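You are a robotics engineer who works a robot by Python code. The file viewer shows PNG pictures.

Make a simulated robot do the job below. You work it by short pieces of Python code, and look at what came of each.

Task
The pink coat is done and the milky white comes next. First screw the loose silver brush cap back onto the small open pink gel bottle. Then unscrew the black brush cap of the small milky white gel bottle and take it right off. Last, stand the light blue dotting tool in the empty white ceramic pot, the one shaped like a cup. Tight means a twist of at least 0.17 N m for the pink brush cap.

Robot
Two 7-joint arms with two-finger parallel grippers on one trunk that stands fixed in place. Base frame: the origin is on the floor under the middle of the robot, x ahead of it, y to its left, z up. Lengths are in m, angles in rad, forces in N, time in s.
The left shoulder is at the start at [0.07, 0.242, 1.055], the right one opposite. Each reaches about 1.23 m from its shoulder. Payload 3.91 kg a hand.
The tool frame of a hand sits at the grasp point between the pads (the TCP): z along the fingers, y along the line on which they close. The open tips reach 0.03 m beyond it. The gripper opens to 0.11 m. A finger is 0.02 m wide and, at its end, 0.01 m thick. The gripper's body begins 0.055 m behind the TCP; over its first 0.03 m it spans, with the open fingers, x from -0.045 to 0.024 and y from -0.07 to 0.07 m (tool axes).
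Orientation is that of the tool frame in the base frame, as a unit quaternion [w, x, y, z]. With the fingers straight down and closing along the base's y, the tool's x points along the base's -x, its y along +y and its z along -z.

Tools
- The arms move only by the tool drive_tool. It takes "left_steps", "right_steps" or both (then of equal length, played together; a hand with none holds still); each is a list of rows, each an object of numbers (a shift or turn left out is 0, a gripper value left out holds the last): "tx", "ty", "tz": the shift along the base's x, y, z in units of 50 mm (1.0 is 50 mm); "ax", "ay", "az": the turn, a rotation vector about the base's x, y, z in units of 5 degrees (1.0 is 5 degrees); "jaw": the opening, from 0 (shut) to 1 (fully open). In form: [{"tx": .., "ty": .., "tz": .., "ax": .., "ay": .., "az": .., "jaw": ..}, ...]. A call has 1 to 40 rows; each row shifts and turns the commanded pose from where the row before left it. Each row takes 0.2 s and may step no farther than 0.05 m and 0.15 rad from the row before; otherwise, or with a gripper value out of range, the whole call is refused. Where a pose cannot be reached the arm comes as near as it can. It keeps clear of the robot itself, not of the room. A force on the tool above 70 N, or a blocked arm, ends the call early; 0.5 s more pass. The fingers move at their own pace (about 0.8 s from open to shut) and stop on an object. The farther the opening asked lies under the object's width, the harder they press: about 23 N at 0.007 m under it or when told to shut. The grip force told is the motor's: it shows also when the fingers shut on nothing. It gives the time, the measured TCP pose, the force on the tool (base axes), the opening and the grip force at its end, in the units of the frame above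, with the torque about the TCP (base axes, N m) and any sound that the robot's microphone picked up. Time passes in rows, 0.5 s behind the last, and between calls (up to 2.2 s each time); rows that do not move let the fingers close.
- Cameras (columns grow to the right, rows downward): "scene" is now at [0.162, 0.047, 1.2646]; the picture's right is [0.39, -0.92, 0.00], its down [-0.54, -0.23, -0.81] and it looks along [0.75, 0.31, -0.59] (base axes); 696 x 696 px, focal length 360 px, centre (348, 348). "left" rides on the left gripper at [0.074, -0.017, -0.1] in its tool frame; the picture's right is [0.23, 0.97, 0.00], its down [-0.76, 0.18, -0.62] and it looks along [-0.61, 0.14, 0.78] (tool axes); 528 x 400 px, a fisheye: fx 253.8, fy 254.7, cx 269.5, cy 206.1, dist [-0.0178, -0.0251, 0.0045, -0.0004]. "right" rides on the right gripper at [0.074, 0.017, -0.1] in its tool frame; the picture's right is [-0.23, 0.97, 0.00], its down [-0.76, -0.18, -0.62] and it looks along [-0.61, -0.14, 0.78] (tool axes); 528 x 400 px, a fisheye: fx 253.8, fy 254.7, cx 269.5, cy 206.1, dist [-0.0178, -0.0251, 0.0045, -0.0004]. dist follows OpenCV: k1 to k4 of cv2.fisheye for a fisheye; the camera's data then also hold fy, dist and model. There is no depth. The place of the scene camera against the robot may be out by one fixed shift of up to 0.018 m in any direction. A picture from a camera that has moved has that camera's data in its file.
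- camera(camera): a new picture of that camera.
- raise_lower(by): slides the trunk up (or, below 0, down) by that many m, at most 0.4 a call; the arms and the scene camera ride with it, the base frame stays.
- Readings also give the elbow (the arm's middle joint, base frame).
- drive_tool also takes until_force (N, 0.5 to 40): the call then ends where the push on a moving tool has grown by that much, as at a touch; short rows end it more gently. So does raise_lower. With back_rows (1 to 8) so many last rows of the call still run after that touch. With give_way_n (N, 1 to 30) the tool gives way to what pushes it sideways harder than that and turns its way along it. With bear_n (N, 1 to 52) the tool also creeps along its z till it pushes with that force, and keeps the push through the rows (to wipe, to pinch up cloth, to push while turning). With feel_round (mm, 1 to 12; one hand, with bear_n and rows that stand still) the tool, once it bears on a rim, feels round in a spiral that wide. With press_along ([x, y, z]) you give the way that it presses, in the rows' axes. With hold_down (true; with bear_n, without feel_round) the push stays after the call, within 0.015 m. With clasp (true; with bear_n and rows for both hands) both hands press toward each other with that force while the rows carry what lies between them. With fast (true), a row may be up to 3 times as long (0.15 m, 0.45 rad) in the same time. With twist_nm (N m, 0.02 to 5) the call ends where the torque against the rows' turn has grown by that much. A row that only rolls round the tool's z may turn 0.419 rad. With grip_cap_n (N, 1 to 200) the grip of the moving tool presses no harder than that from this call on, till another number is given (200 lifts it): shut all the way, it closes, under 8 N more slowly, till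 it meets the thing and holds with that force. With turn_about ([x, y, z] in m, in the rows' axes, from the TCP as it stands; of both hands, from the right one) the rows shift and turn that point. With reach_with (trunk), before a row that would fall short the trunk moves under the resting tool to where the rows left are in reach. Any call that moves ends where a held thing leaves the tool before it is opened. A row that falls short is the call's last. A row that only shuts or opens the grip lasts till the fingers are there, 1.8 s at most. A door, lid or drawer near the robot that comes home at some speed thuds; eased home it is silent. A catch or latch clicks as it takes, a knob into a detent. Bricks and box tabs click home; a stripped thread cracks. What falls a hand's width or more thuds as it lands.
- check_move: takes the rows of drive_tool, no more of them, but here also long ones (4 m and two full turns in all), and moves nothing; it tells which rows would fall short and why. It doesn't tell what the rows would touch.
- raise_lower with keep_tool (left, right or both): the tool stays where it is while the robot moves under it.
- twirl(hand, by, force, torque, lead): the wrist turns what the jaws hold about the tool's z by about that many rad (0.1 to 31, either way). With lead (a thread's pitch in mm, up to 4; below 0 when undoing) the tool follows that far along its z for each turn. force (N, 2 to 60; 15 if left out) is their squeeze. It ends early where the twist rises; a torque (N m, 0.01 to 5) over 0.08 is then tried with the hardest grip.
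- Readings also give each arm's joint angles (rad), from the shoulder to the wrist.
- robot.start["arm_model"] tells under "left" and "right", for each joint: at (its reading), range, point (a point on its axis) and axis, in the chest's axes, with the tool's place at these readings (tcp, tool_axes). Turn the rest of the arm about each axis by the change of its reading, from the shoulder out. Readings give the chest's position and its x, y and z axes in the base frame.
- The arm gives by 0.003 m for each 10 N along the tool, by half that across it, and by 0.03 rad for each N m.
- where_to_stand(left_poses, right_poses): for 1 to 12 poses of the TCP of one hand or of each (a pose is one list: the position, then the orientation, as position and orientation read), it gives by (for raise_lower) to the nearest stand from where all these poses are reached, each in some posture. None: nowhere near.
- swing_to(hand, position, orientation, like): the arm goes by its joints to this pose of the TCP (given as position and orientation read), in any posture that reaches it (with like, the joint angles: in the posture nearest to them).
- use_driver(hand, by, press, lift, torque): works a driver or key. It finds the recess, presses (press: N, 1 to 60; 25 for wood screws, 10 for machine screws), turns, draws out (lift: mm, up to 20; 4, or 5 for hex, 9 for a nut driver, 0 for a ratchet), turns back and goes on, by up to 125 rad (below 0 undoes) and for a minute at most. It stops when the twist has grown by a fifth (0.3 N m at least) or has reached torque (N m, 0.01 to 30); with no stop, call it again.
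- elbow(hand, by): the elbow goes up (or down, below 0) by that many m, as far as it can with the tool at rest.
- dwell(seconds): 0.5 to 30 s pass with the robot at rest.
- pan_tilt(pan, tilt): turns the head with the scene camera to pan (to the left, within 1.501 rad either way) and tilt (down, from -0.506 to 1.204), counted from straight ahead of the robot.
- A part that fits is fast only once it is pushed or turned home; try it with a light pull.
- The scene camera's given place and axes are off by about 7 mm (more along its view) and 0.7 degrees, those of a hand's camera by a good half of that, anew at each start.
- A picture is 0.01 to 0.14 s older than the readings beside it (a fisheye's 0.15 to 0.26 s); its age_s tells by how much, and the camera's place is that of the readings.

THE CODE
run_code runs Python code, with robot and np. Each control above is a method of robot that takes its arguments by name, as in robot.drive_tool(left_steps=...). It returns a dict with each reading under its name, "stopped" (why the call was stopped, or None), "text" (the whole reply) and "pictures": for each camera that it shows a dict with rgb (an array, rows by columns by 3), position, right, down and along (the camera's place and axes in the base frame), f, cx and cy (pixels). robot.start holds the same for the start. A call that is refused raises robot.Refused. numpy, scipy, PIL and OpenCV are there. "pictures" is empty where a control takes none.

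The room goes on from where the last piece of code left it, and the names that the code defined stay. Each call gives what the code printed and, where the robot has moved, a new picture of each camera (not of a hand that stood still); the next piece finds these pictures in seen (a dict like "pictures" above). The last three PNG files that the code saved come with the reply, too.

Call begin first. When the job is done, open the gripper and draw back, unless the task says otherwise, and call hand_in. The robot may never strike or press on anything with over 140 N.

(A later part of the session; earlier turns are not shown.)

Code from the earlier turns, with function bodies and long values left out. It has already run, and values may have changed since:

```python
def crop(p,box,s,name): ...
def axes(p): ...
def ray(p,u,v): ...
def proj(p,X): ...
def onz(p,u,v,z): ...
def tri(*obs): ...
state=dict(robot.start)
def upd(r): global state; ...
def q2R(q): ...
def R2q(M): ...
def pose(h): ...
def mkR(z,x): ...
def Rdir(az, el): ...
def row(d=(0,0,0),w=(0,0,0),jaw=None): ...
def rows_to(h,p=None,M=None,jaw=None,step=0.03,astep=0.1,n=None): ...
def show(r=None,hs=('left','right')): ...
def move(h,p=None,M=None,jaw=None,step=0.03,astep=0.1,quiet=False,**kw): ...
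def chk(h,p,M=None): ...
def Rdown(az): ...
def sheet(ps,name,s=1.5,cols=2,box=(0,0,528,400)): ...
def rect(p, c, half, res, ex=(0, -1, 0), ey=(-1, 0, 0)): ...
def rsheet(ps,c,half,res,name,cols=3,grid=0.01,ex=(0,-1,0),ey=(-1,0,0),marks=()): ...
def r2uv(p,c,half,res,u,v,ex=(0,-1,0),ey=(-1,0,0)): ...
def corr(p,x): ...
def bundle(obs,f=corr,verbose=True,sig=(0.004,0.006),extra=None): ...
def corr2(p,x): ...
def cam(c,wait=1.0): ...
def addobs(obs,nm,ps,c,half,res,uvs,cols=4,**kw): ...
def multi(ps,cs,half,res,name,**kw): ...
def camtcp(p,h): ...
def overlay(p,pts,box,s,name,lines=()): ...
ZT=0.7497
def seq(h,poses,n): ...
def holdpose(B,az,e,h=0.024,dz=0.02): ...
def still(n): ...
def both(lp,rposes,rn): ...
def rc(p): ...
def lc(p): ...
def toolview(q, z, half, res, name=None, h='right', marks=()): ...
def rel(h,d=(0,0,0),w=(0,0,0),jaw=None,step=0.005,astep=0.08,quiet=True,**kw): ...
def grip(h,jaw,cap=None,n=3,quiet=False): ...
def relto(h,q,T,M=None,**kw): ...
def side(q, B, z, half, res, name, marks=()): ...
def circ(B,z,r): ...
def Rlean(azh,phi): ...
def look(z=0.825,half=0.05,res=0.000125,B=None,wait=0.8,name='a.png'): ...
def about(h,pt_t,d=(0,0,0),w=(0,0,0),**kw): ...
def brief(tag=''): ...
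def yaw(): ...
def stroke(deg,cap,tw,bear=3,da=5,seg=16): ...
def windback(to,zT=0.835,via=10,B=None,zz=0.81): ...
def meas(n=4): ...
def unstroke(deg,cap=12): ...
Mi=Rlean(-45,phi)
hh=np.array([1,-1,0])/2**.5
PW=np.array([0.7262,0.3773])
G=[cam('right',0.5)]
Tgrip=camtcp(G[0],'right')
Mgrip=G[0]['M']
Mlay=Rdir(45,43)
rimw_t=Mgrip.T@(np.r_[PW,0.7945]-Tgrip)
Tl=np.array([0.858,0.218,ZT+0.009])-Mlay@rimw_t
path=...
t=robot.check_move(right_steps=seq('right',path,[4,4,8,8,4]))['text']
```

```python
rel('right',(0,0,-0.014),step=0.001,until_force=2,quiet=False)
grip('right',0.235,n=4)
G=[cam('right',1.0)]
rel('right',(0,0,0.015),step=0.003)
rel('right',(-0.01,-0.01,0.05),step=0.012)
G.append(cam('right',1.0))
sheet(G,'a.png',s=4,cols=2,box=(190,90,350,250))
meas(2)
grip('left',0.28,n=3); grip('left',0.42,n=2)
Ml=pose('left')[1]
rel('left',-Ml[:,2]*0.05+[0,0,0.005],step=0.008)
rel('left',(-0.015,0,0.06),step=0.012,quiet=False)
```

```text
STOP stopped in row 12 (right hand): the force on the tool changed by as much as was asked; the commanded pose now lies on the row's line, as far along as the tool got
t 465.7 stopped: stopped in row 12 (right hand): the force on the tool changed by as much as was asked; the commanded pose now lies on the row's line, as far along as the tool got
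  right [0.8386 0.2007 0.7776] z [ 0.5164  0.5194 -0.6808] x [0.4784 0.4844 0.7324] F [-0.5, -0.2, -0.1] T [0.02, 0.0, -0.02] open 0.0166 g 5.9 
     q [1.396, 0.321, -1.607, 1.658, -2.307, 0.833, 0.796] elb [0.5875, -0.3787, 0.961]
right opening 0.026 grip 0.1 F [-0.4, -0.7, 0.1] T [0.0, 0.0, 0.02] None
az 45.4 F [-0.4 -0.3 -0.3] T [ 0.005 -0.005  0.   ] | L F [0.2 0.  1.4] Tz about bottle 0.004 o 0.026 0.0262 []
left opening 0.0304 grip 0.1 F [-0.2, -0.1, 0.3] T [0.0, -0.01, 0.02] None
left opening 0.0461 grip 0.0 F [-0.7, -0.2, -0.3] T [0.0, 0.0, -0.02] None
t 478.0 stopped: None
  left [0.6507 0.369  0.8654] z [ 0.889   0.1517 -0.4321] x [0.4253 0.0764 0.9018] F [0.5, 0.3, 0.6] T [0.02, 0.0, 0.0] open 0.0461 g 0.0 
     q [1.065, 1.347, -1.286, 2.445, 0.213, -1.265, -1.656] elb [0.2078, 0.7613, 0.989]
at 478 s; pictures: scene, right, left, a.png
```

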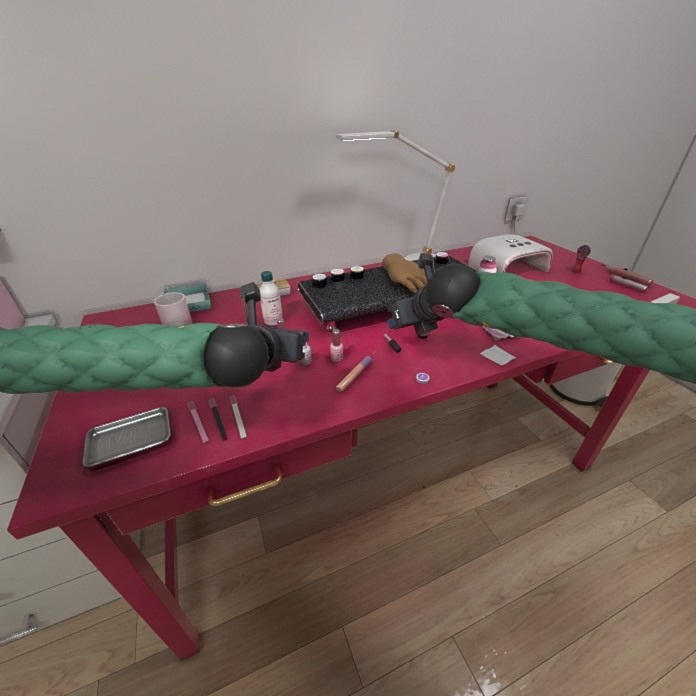

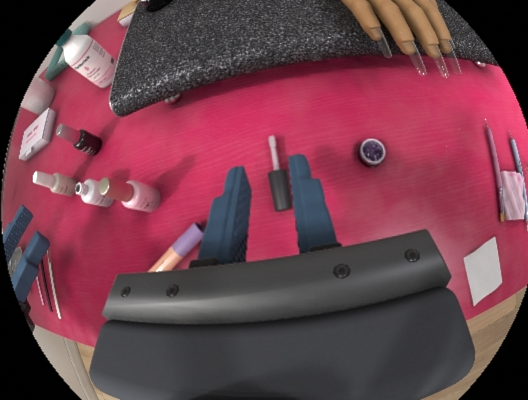

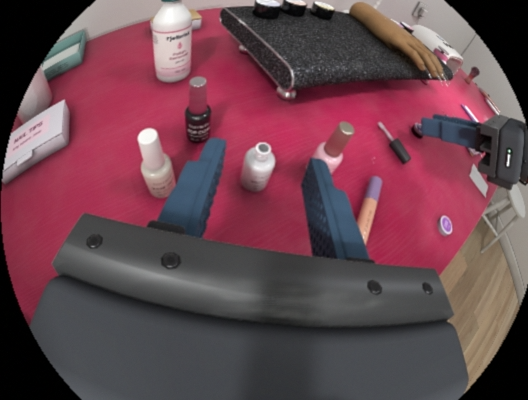

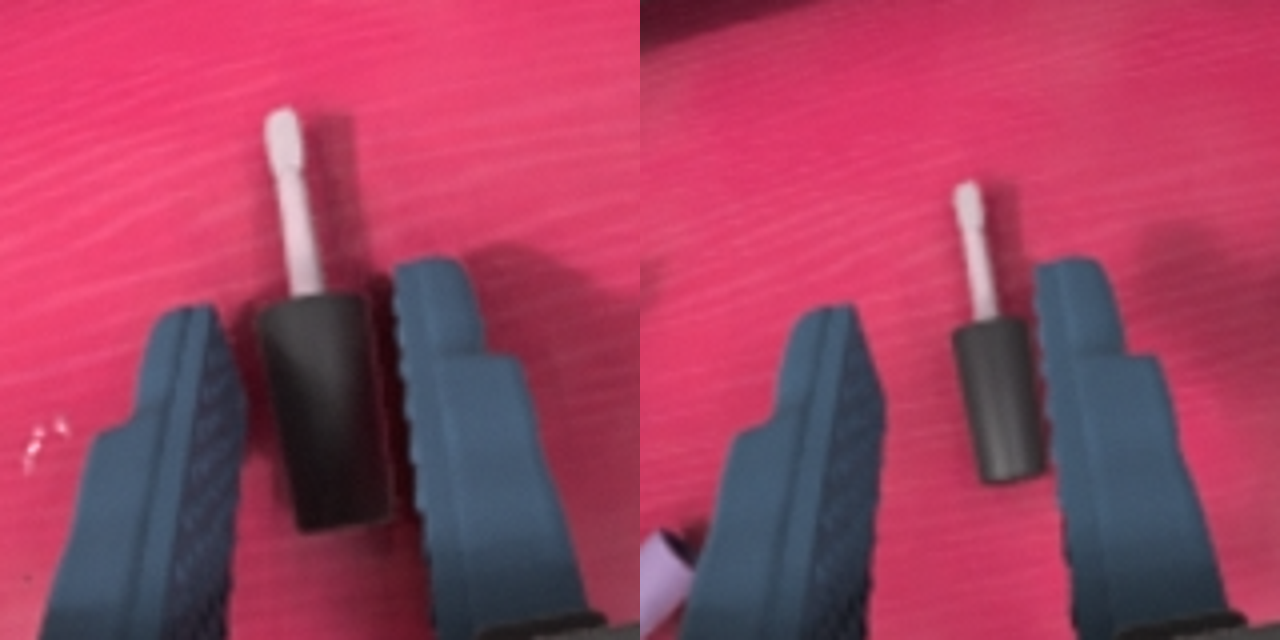

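```python
move('right',[0.92,0.06,0.90],Rdir(50,60),step=0.02,quiet=True)
VD=[]
for p,M in [([1.00,-0.03,0.85],Rdir(50,55)),([1.03,-0.01,0.86],Rdown(50)),([1.01,0.02,0.86],Rdown(135))]:
    t=chk('right',p,M)
    if t!='every row is in reach': print(t); continue
    move('right',p,M,step=0.02,astep=0.12,quiet=True); VD.append(rc(cam('right')))
rsheet(VD,[1.03,-0.02,0.7545],0.08,0.0002,'a.png',cols=2)
rel('left',(-0.02,0.02,0.09),step=0.02)
VC=[]
for p,M in [([0.62,0.62,0.98],Rdir(45,50)),([0.70,0.72,0.99],Rdown(45))]:
    t=chk('left',p,M)
    if t!='every row is in reach': print(t); continue
    move('left',p,M,step=0.025,astep=0.1,quiet=True); VC.append(lc(cam('left')))
sheet(VC,'b.png',s=1.5); show()
```

```text
t 497.9 stopped: None
  left [0.701  0.7206 0.9908] z [-0.0011 -0.0026 -1.    ] x [ 0.7068  0.7075 -0.0026] F [-0.2, -0.4, 0.9] T [0.01, 0.0, 0.02] open 0.0461 g 0.1 
     q [1.293, 1.358, -0.983, 1.566, 1.503, -1.88, -2.178] elb [0.2141, 0.7659, 1.0403]
  right [1.0091 0.0213 0.8602] z [-0.006 -0.004 -1.   ] x [-0.7094  0.7048  0.0014] F [1.1, 0.6, 0.0] T [0.0, 0.01, 0.01] open 0.026 g 0.0 
     q [1.595, 0.169, -1.621, 0.922, -1.529, 1.543, -1.607] elb [0.6097, -0.2976, 1.0675]
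at 498 s; pictures: scene, right, left, a.png, b.png
```

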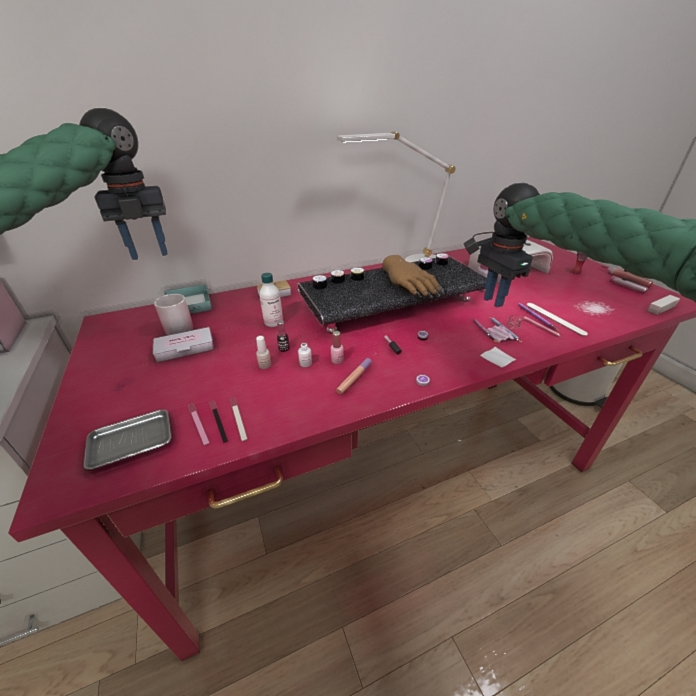

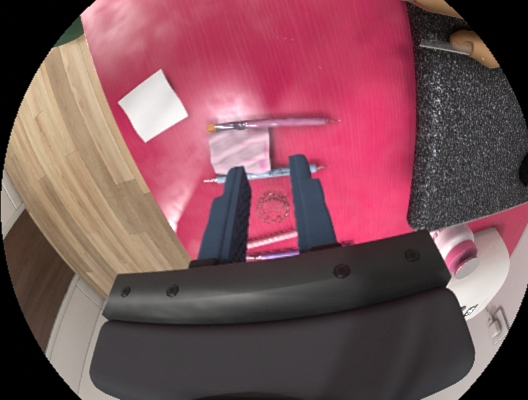

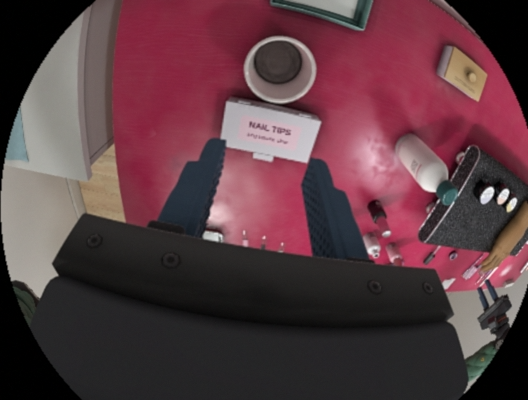

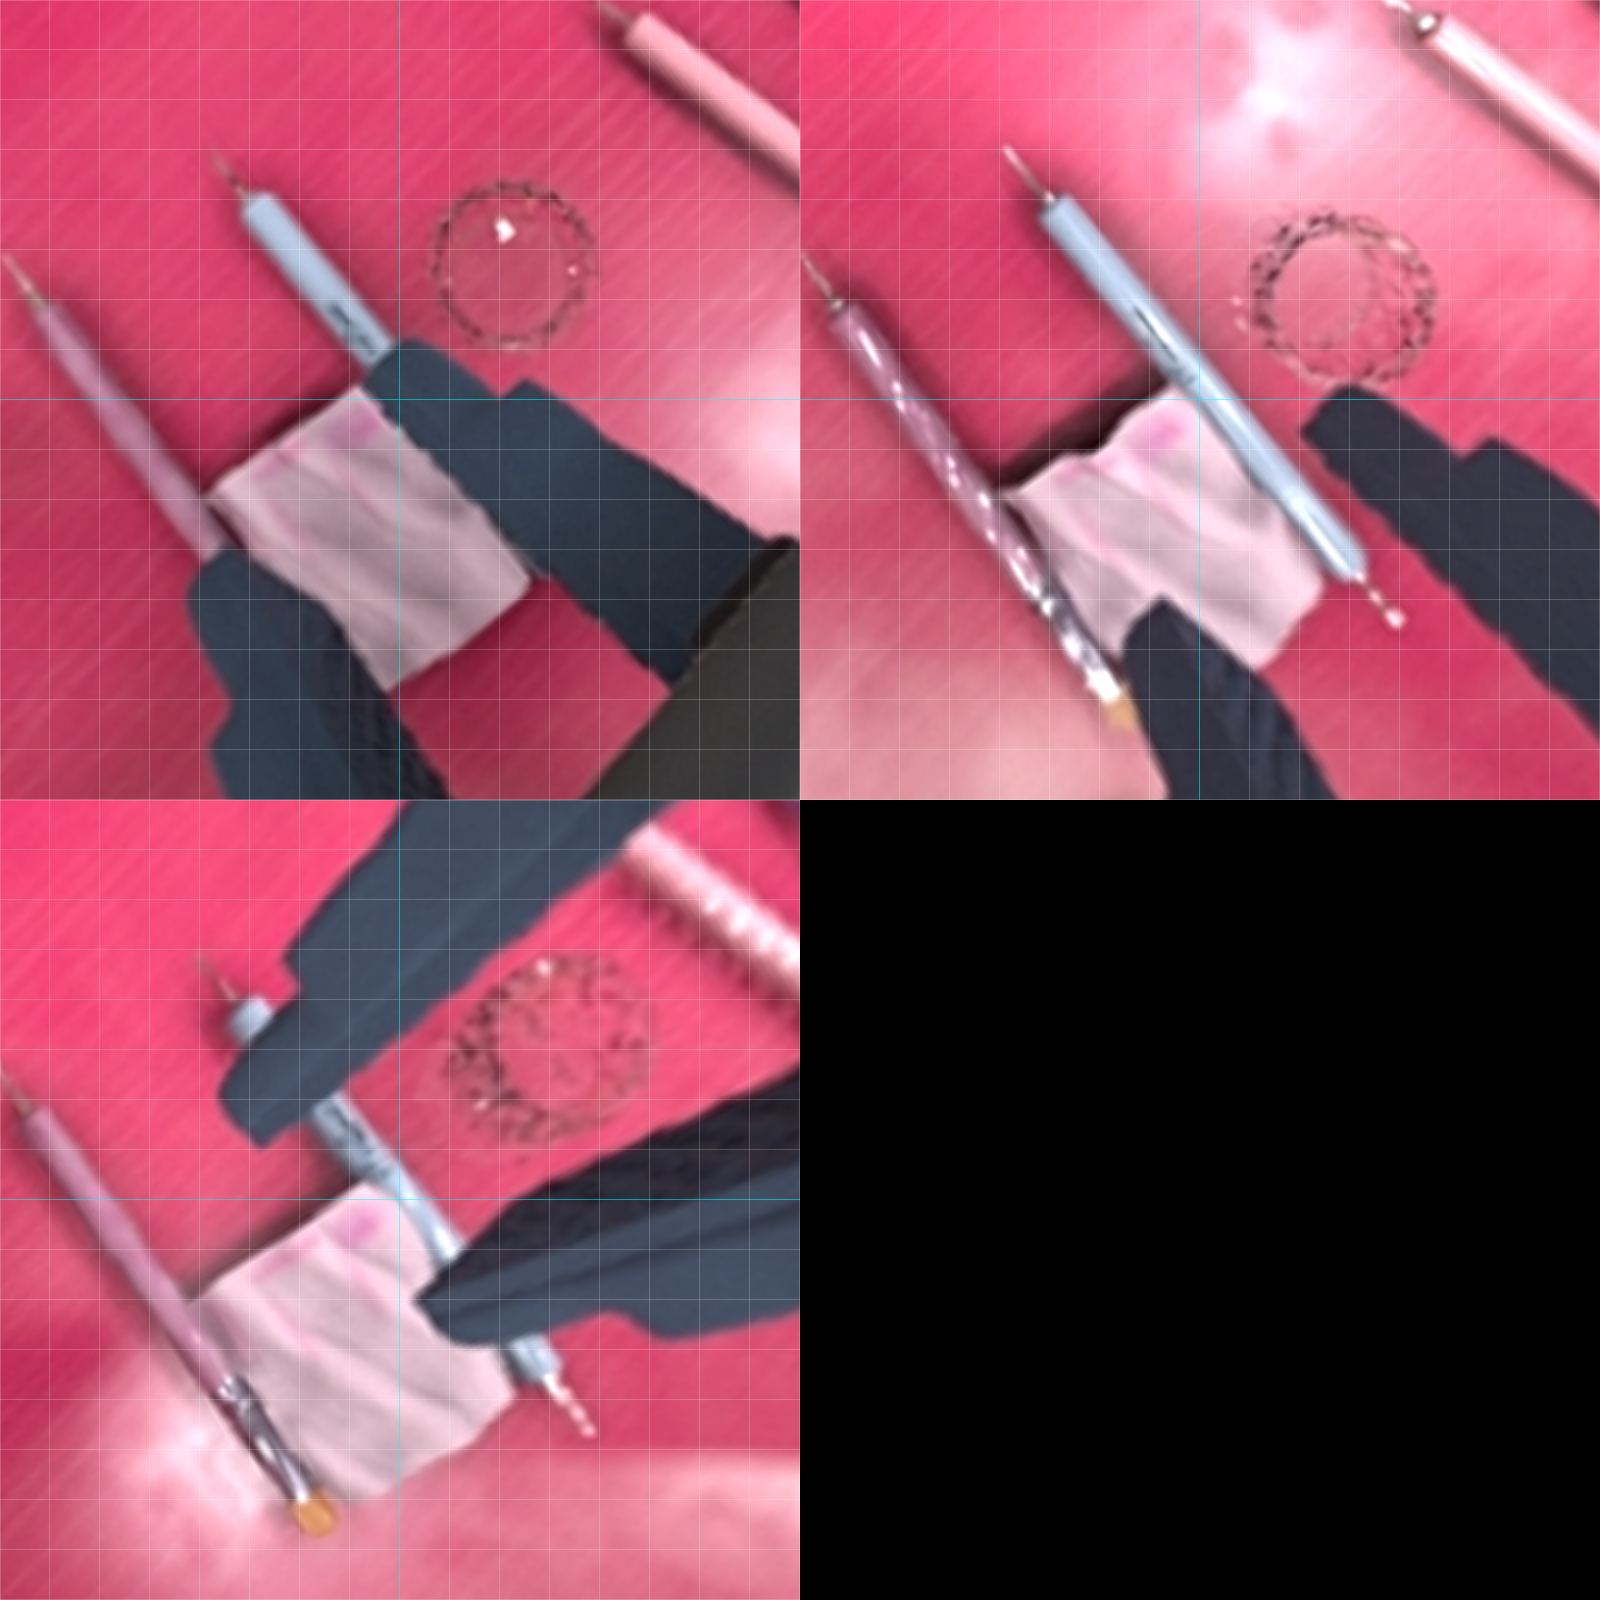

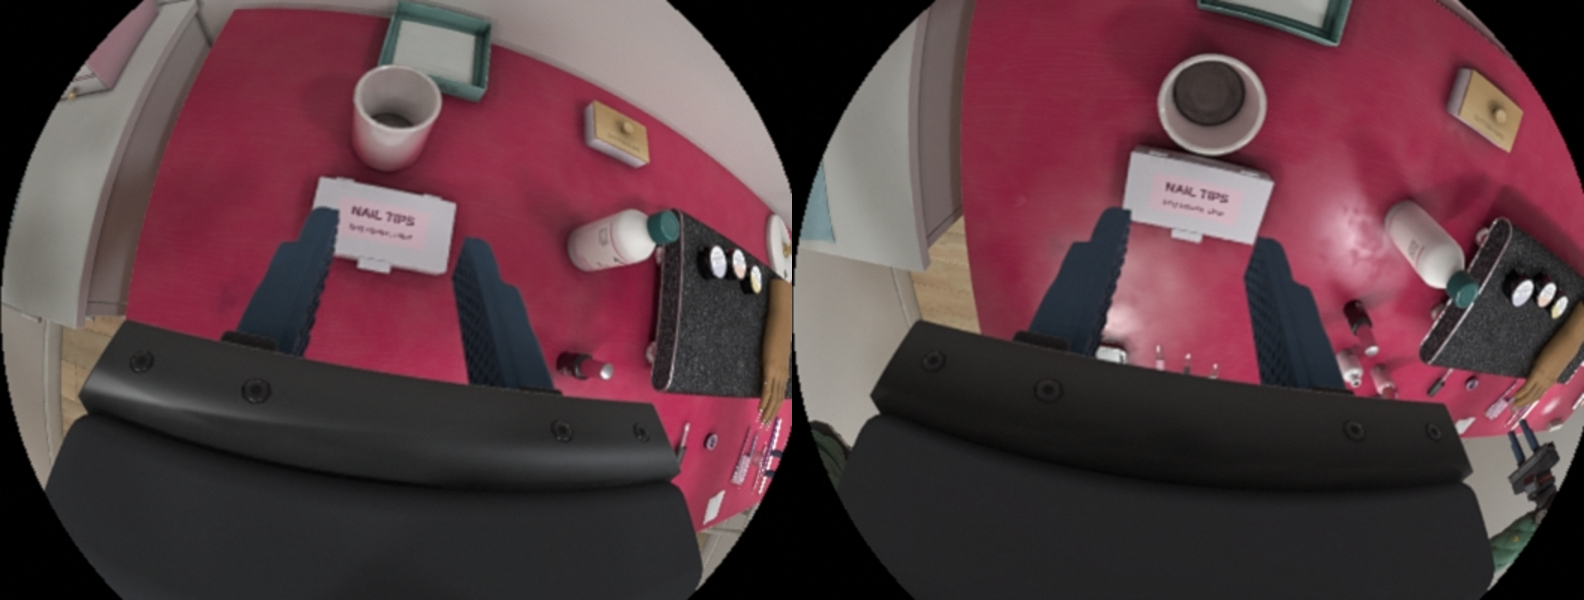

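```python
rimc=tri((VC[0],398/1.5,96/1.5),(VC[1],(1212-792)/1.5,104/1.5)); print(rimc)
CUP=rimc[0]
rsheet(VC,CUP,0.06,0.0002,'a.png',cols=2)
dA=np.array([1.0689,0.0091]); dB=np.array([0.9959,-0.0505]); da=(dA-dB)/np.linalg.norm(dA-dB); azd=np.degrees(np.arctan2(da[1],da[0])); dC=(dA+dB)/2; print(azd,dC)
gp=dC+da*0.033
for e in (90,80,70):
    M=Rdir(azd,e); T=np.r_[gp,0.753]-M[:,2]*0.03
    print('left pick',e,robot.where_to_stand(left_poses=[list(T)+R2q(M)])['text'])
for az in (45,57,70):
  for e in (10,25):
    M=Rdir(az,e); T=np.r_[CUP[:2],0.86]-M[:,2]*0.015
    print('right put',az,e,robot.where_to_stand(right_poses=[list(T)+R2q(M)])['text'])
```

```text
(array([0.7303, 0.7435, 0.8339]), [0.0006, 0.0006])
39.229518806575264 [ 1.0324 -0.0207]
left pick 90 by: None
left pick 80 by: None
left pick 70 by: None
right put 45 10 by: None
right put 45 25 by: None
right put 57 10 by: None
right put 57 25 by: None
right put 70 10 by: None
right put 70 25 by: None
at 498 s; pictures: scene, a.png
```

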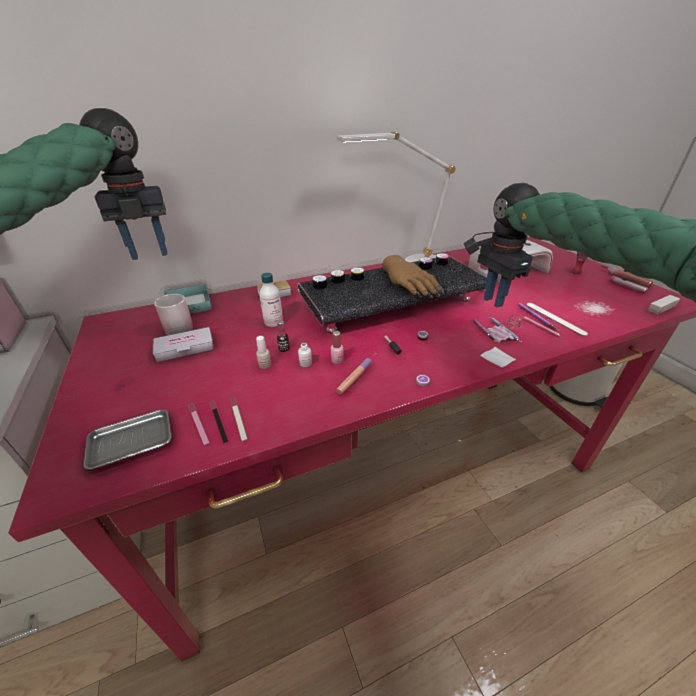

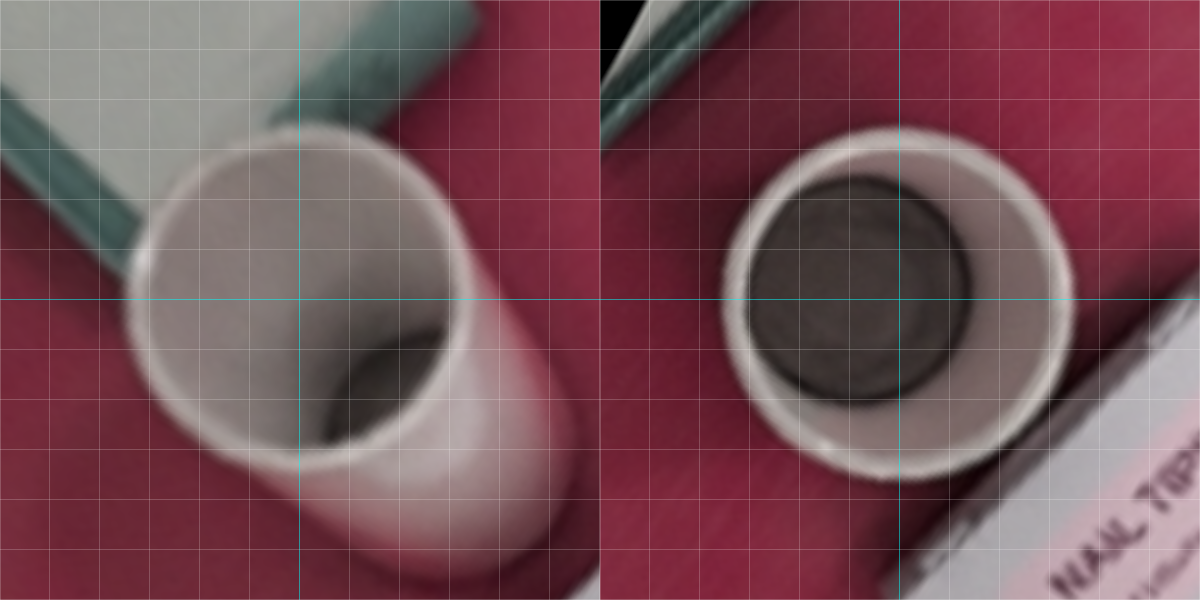

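```python
gp=dC+da*0.034; Md=Rdown(azd)
print(chk('right',np.r_[gp,0.85],Md))
move('right',np.r_[gp,0.85],Md,jaw=0.165,astep=0.12,quiet=True)
qr=rc(cam('right',0.7))
relto('right',qr,np.r_[gp,0.812],Md,step=0.008)
qr=rc(cam('right',0.7)); print(toolview(qr,0.754,0.05,0.000125,'a.png'),qr['tcp'],gp)
```

```text
every row is in reach
(array([1.0564, 0.0003, 0.754 ]), array([ 0.6314, -0.7755,  0.    ]), array([-0.7755, -0.6314, -0.    ])) [1.0566 0.0009 0.8108] [1.0587 0.0008]
at 504 s; pictures: scene, right, a.png
```

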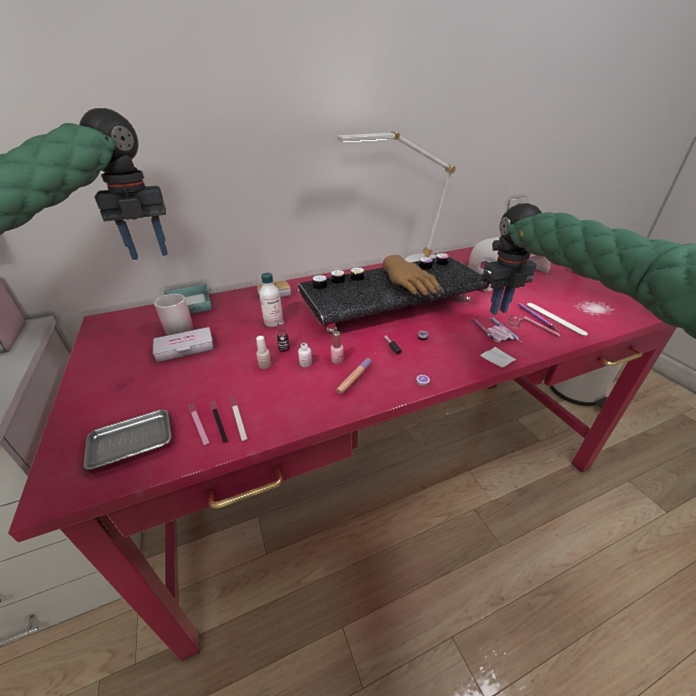

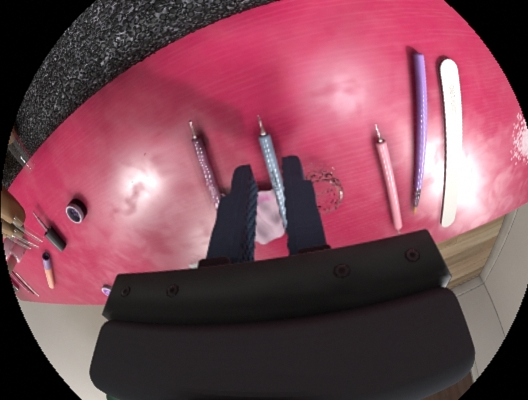

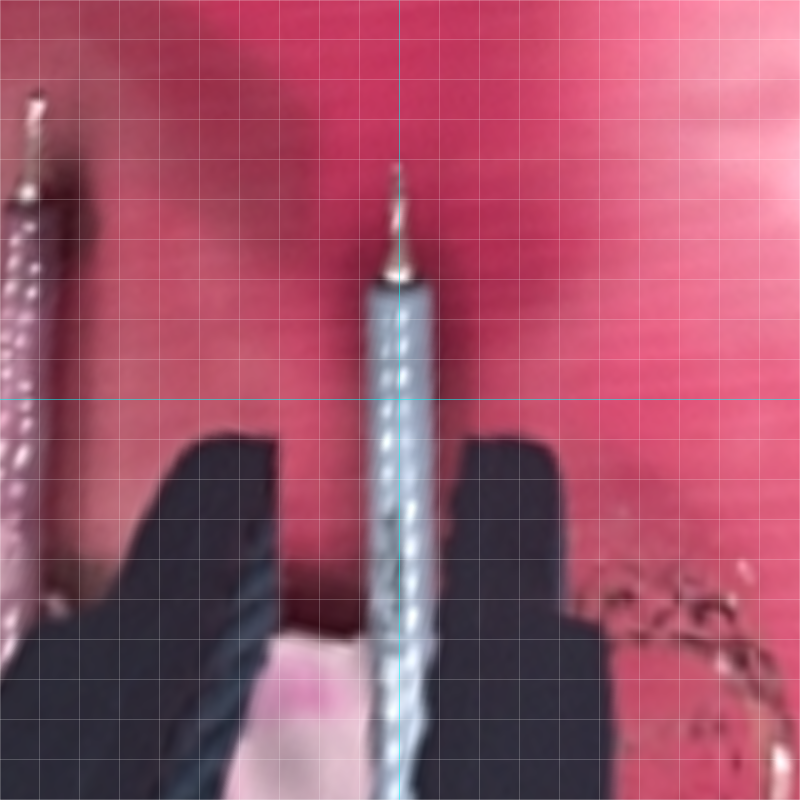

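```python
d3=np.r_[da,0]
rel('right',d3*0.002+[0,0,-0.008],step=0.004,until_force=3)
rel('right',(0,0,-0.018),step=0.002,until_force=2.5)
rel('right',(0,0,-0.008),step=0.001,until_force=2.5,quiet=False)
qr=rc(cam('right',0.7)); print(toolview(qr,0.754,0.05,0.000125,'a.png'),qr['tcp'],qr['T'])
```

```text
STOP stopped in row 7 (right hand): the force on the tool changed by as much as was asked; the commanded pose now lies on the row's line, as far along as the tool got
t 509.2 stopped: stopped in row 7 (right hand): the force on the tool changed by as much as was asked; the commanded pose now lies on the row's line, as far along as the tool got
  right [1.0557 0.0032 0.7801] z [ 0.0013 -0.0038 -1.    ] x [ 0.7755  0.6314 -0.0013] F [0.0, 0.4, 0.5] T [0.01, 0.02, 0.0] open 0.0176 g 0.0 
     q [1.517, 0.073, -1.648, 0.656, -1.545, 1.468, -0.099] elb [0.611, -0.2441, 1.0253]
(array([1.0588, 0.0013, 0.754 ]), array([ 0.6314, -0.7755,  0.    ]), array([-0.7755, -0.6314, -0.    ])) [1.0565 0.001  0.7811] [1.0587 0.0014 0.7806]
at 510 s; pictures: scene, right, a.png
```

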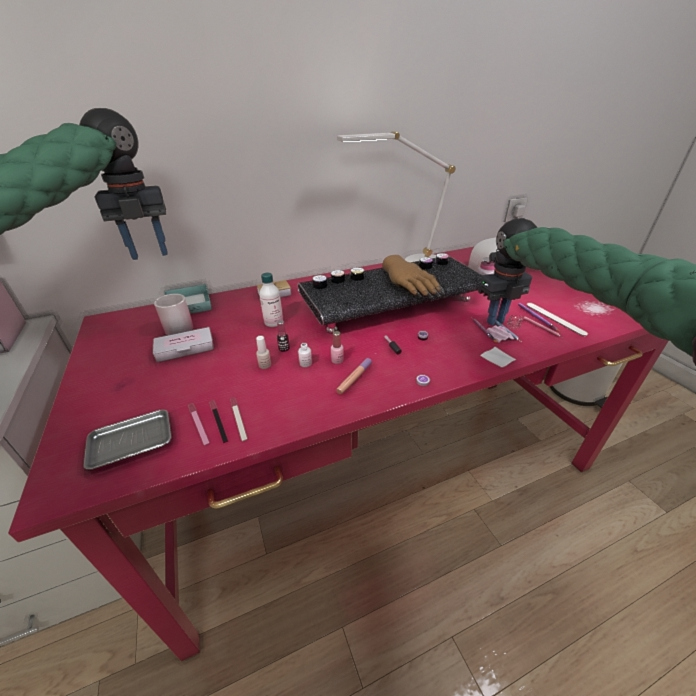

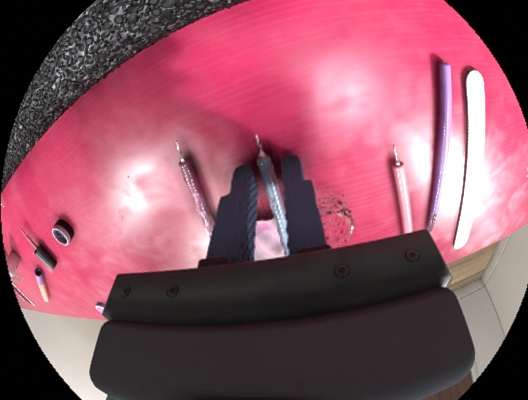

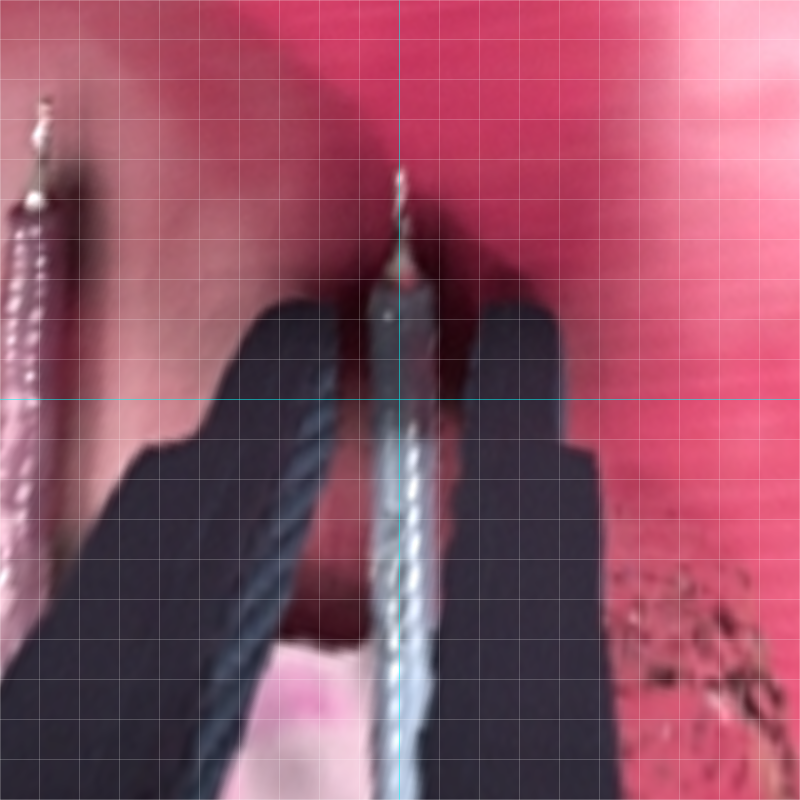

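```python
latd=np.array([da[1],-da[0],0])
grip('right',0.0,cap=10,n=5)
G=[cam('right',0.5)]; Tdg=camtcp(G[0],'right')
rel('right',latd*0.0015+[0,0,0.003],step=0.001)
rel('right',(0,0,0.008),step=0.002)
G.append(cam('right',0.5)); print(state['right_opening'],state['right_force'])
sheet(G,'a.png',s=4,cols=2,box=(170,110,370,280))
ps=cam('scene',0); crop(ps,(455,290,555,370),8,'b.png')
```

```text
right opening 0.0077 grip 9.8 F [-0.6, 0.1, 1.8] T [0.02, 0.0, 0.0] None
0.0077 [-0.5, -0.2, -0.4]
at 515 s; pictures: scene, right, a.png, b.png
```

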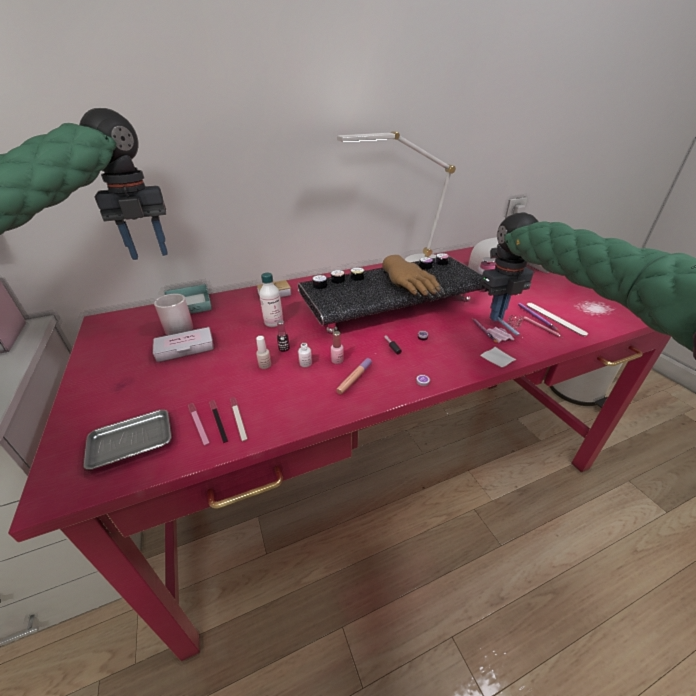

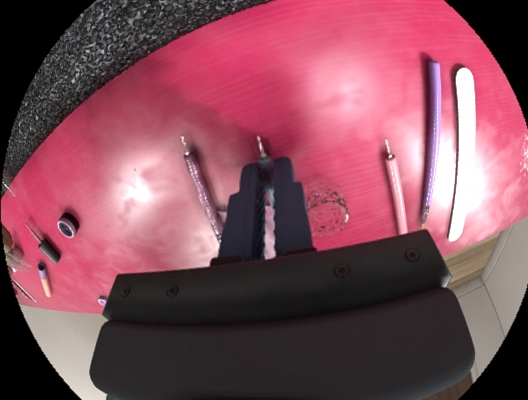

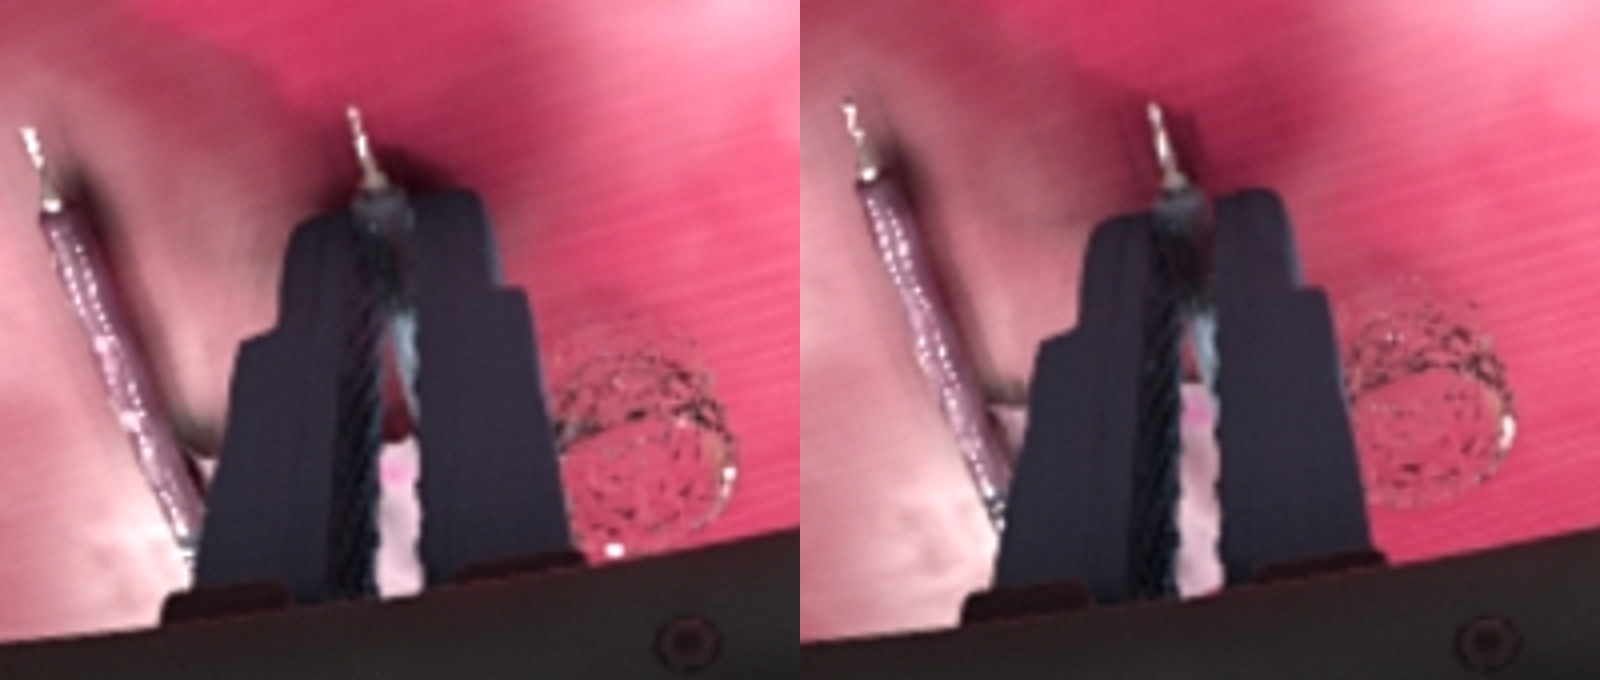

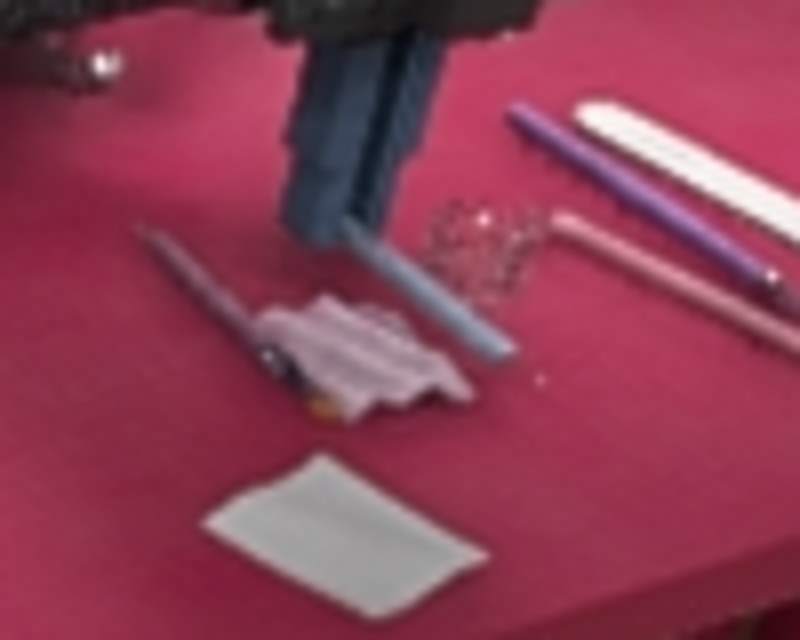

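```python
rel('right',(0,0,0.04),step=0.008)
rel('right',(-0.03,0,0.07),step=0.015)
Hr=np.array([0.86,0.16,0.925]); u=np.array([np.cos(np.radians(-30)),np.sin(np.radians(-30)),0])
print(chk('right',Hr,Rdown(-30)))
move('right',Hr,Rdown(-30),step=0.015,astep=0.08)
Ml=Rdir(-30,0); Hl=Hr-[0,0,0.026]-u*0.0875
path=[([0.66,0.48,1.0],Rdown(-10)),([0.68,0.33,0.98],Rdir(-30,30)),(Hl-u*0.075+[0,0,0.0],Ml),(Hl,Ml)]
t=robot.check_move(left_steps=seq('left',path,[8,8,8,4]))['text']; print(t)
if t=='every row is in reach':
    for p,M in path[:3]: move('left',p,M,step=0.025,astep=0.1,quiet=True,jaw=0.24)
    show(None,('left',))
    ql=lc(cam('left',0.8)); qr=rc(cam('right',0)); ps=cam('scene',0)
    crop(ql,(180,40,380,240),4,'a.png'); crop(ps,(300,220,460,340),6,'b.png')
```

```text
every row is in reach
t 522.0 stopped: None
  right [0.8606 0.1582 0.9215] z [ 0.0009 -0.0044 -1.    ] x [ 0.869  -0.4948  0.003 ] F [-1.0, -0.6, 0.7] T [-0.01, 0.02, 0.01] open 0.0077 g 10.2 
     q [1.677, 0.148, -1.611, 1.288, -1.471, 1.571, 1.655] elb [0.6075, -0.287, 1.1172]
every row is in reach
t 528.8 stopped: None
  left [0.7187 0.2419 0.8977] z [ 0.8654 -0.5012 -0.0004] x [-0.0004 -0.0014  1.    ] F [-0.2, 0.3, 1.1] T [-0.02, 0.03, 0.02] open 0.0265 g 0.0 
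     q [0.483, 1.077, -0.649, 2.272, 0.005, -0.447, -2.032] elb [0.2246, 0.705, 0.8234]
at 530 s; pictures: scene, right, left, a.png, b.png
```

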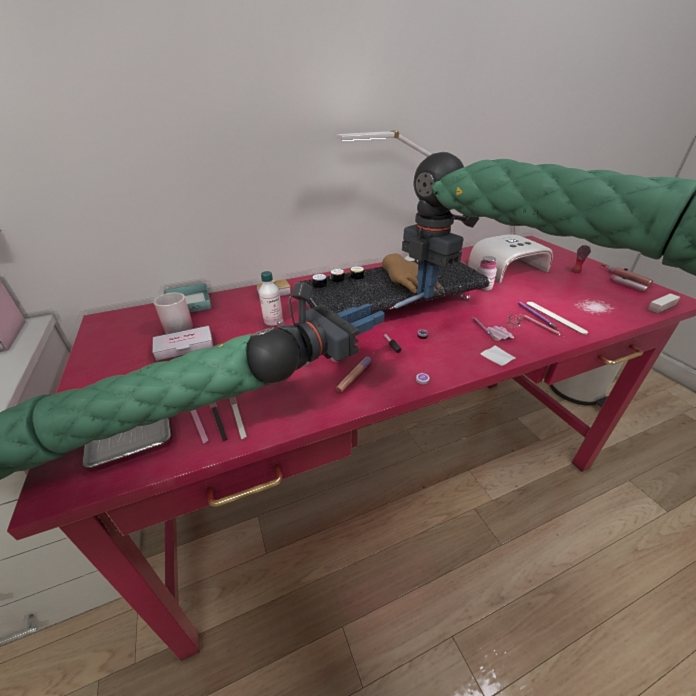

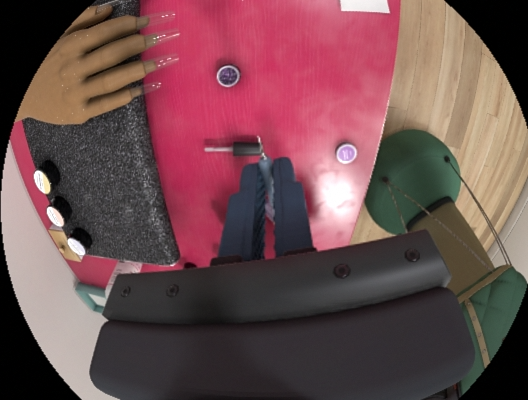

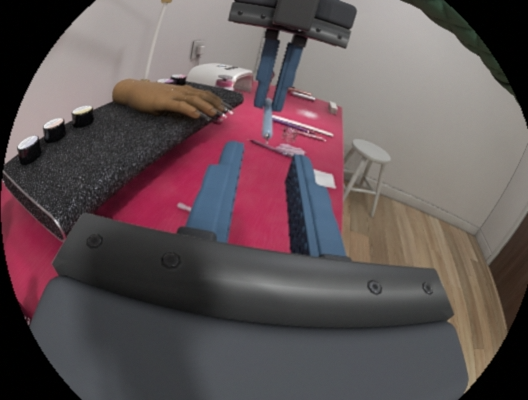

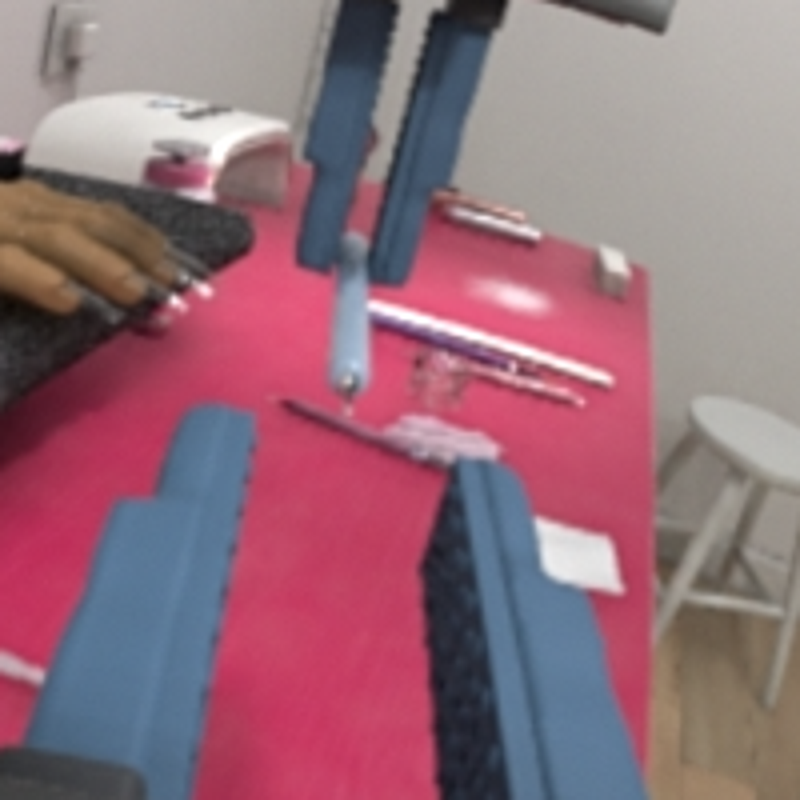

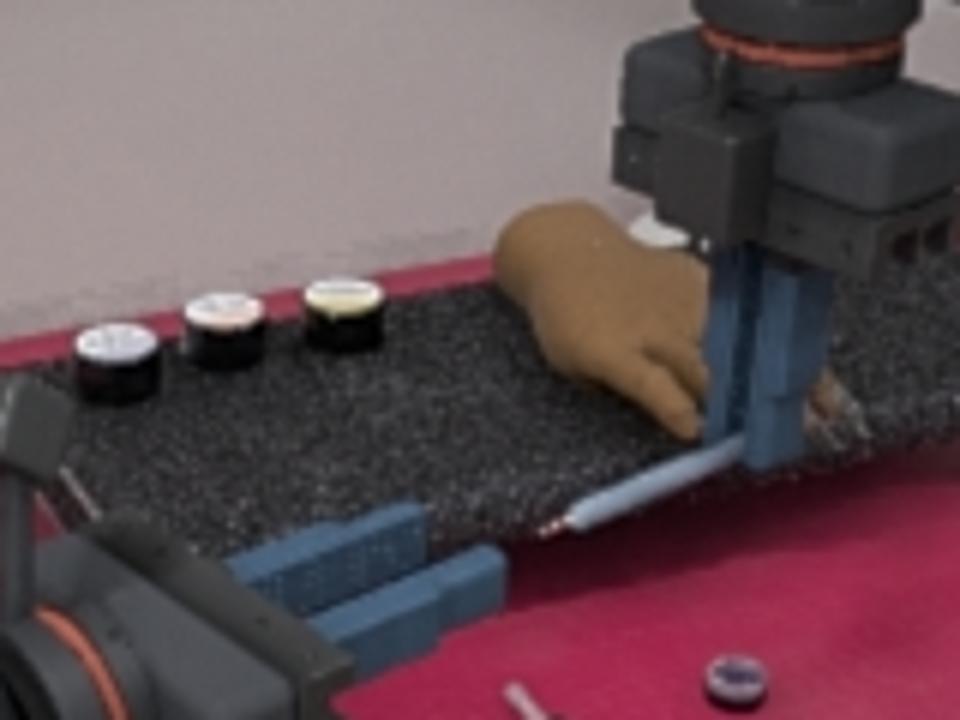

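```python
r=upd(robot.elbow(hand='left',by=0.12)); show(r,('left',))
ql=lc(cam('left',0.8))
Tr,Mr=qr['T'],qr['M']
def toolpt(s): return Tr+Mr@np.array([-s,0,0.0265])
print('end',toolpt(0.0795),'left T',ql['T'])
tgt=toolpt(0.0875)
relto('left',ql,tgt-u*0.035,Ml,step=0.01,until_force=3)
ql=lc(cam('left',0.8)); print(ql['T'],tgt-u*0.035,state['left_elbow'])
overlay(ql,[toolpt(s) for s in (0.01,0.04,0.0795,0.094)]+[ql['T']+ql['M']@np.array([0.01,y,0.03]) for y in (-0.0132,0.0132)],(210,80,330,220),6,'a.png')
ps=cam('scene',0); crop(ps,(340,260,450,340),8,'b.png')
```

```text
t 531.6 stopped: None
  left [0.7175 0.2409 0.899 ] z [ 0.8674 -0.4976  0.    ] x [0. 0. 1.] F [-0.3, -0.4, 0.5] T [-0.01, -0.01, 0.04] open 0.0265 g 0.0 
     q [0.976, 1.225, -1.237, 2.276, -0.401, -0.503, -1.464] elb [0.2573, 0.7391, 0.9415]
end [0.7936 0.1963 0.8943] left T [0.7184 0.2428 0.8979]
[0.7579 0.2171 0.8938] [0.7563 0.2178 0.8943] [0.2965, 0.7171, 0.9266]
at 535 s; pictures: scene, left, a.png, b.png
```

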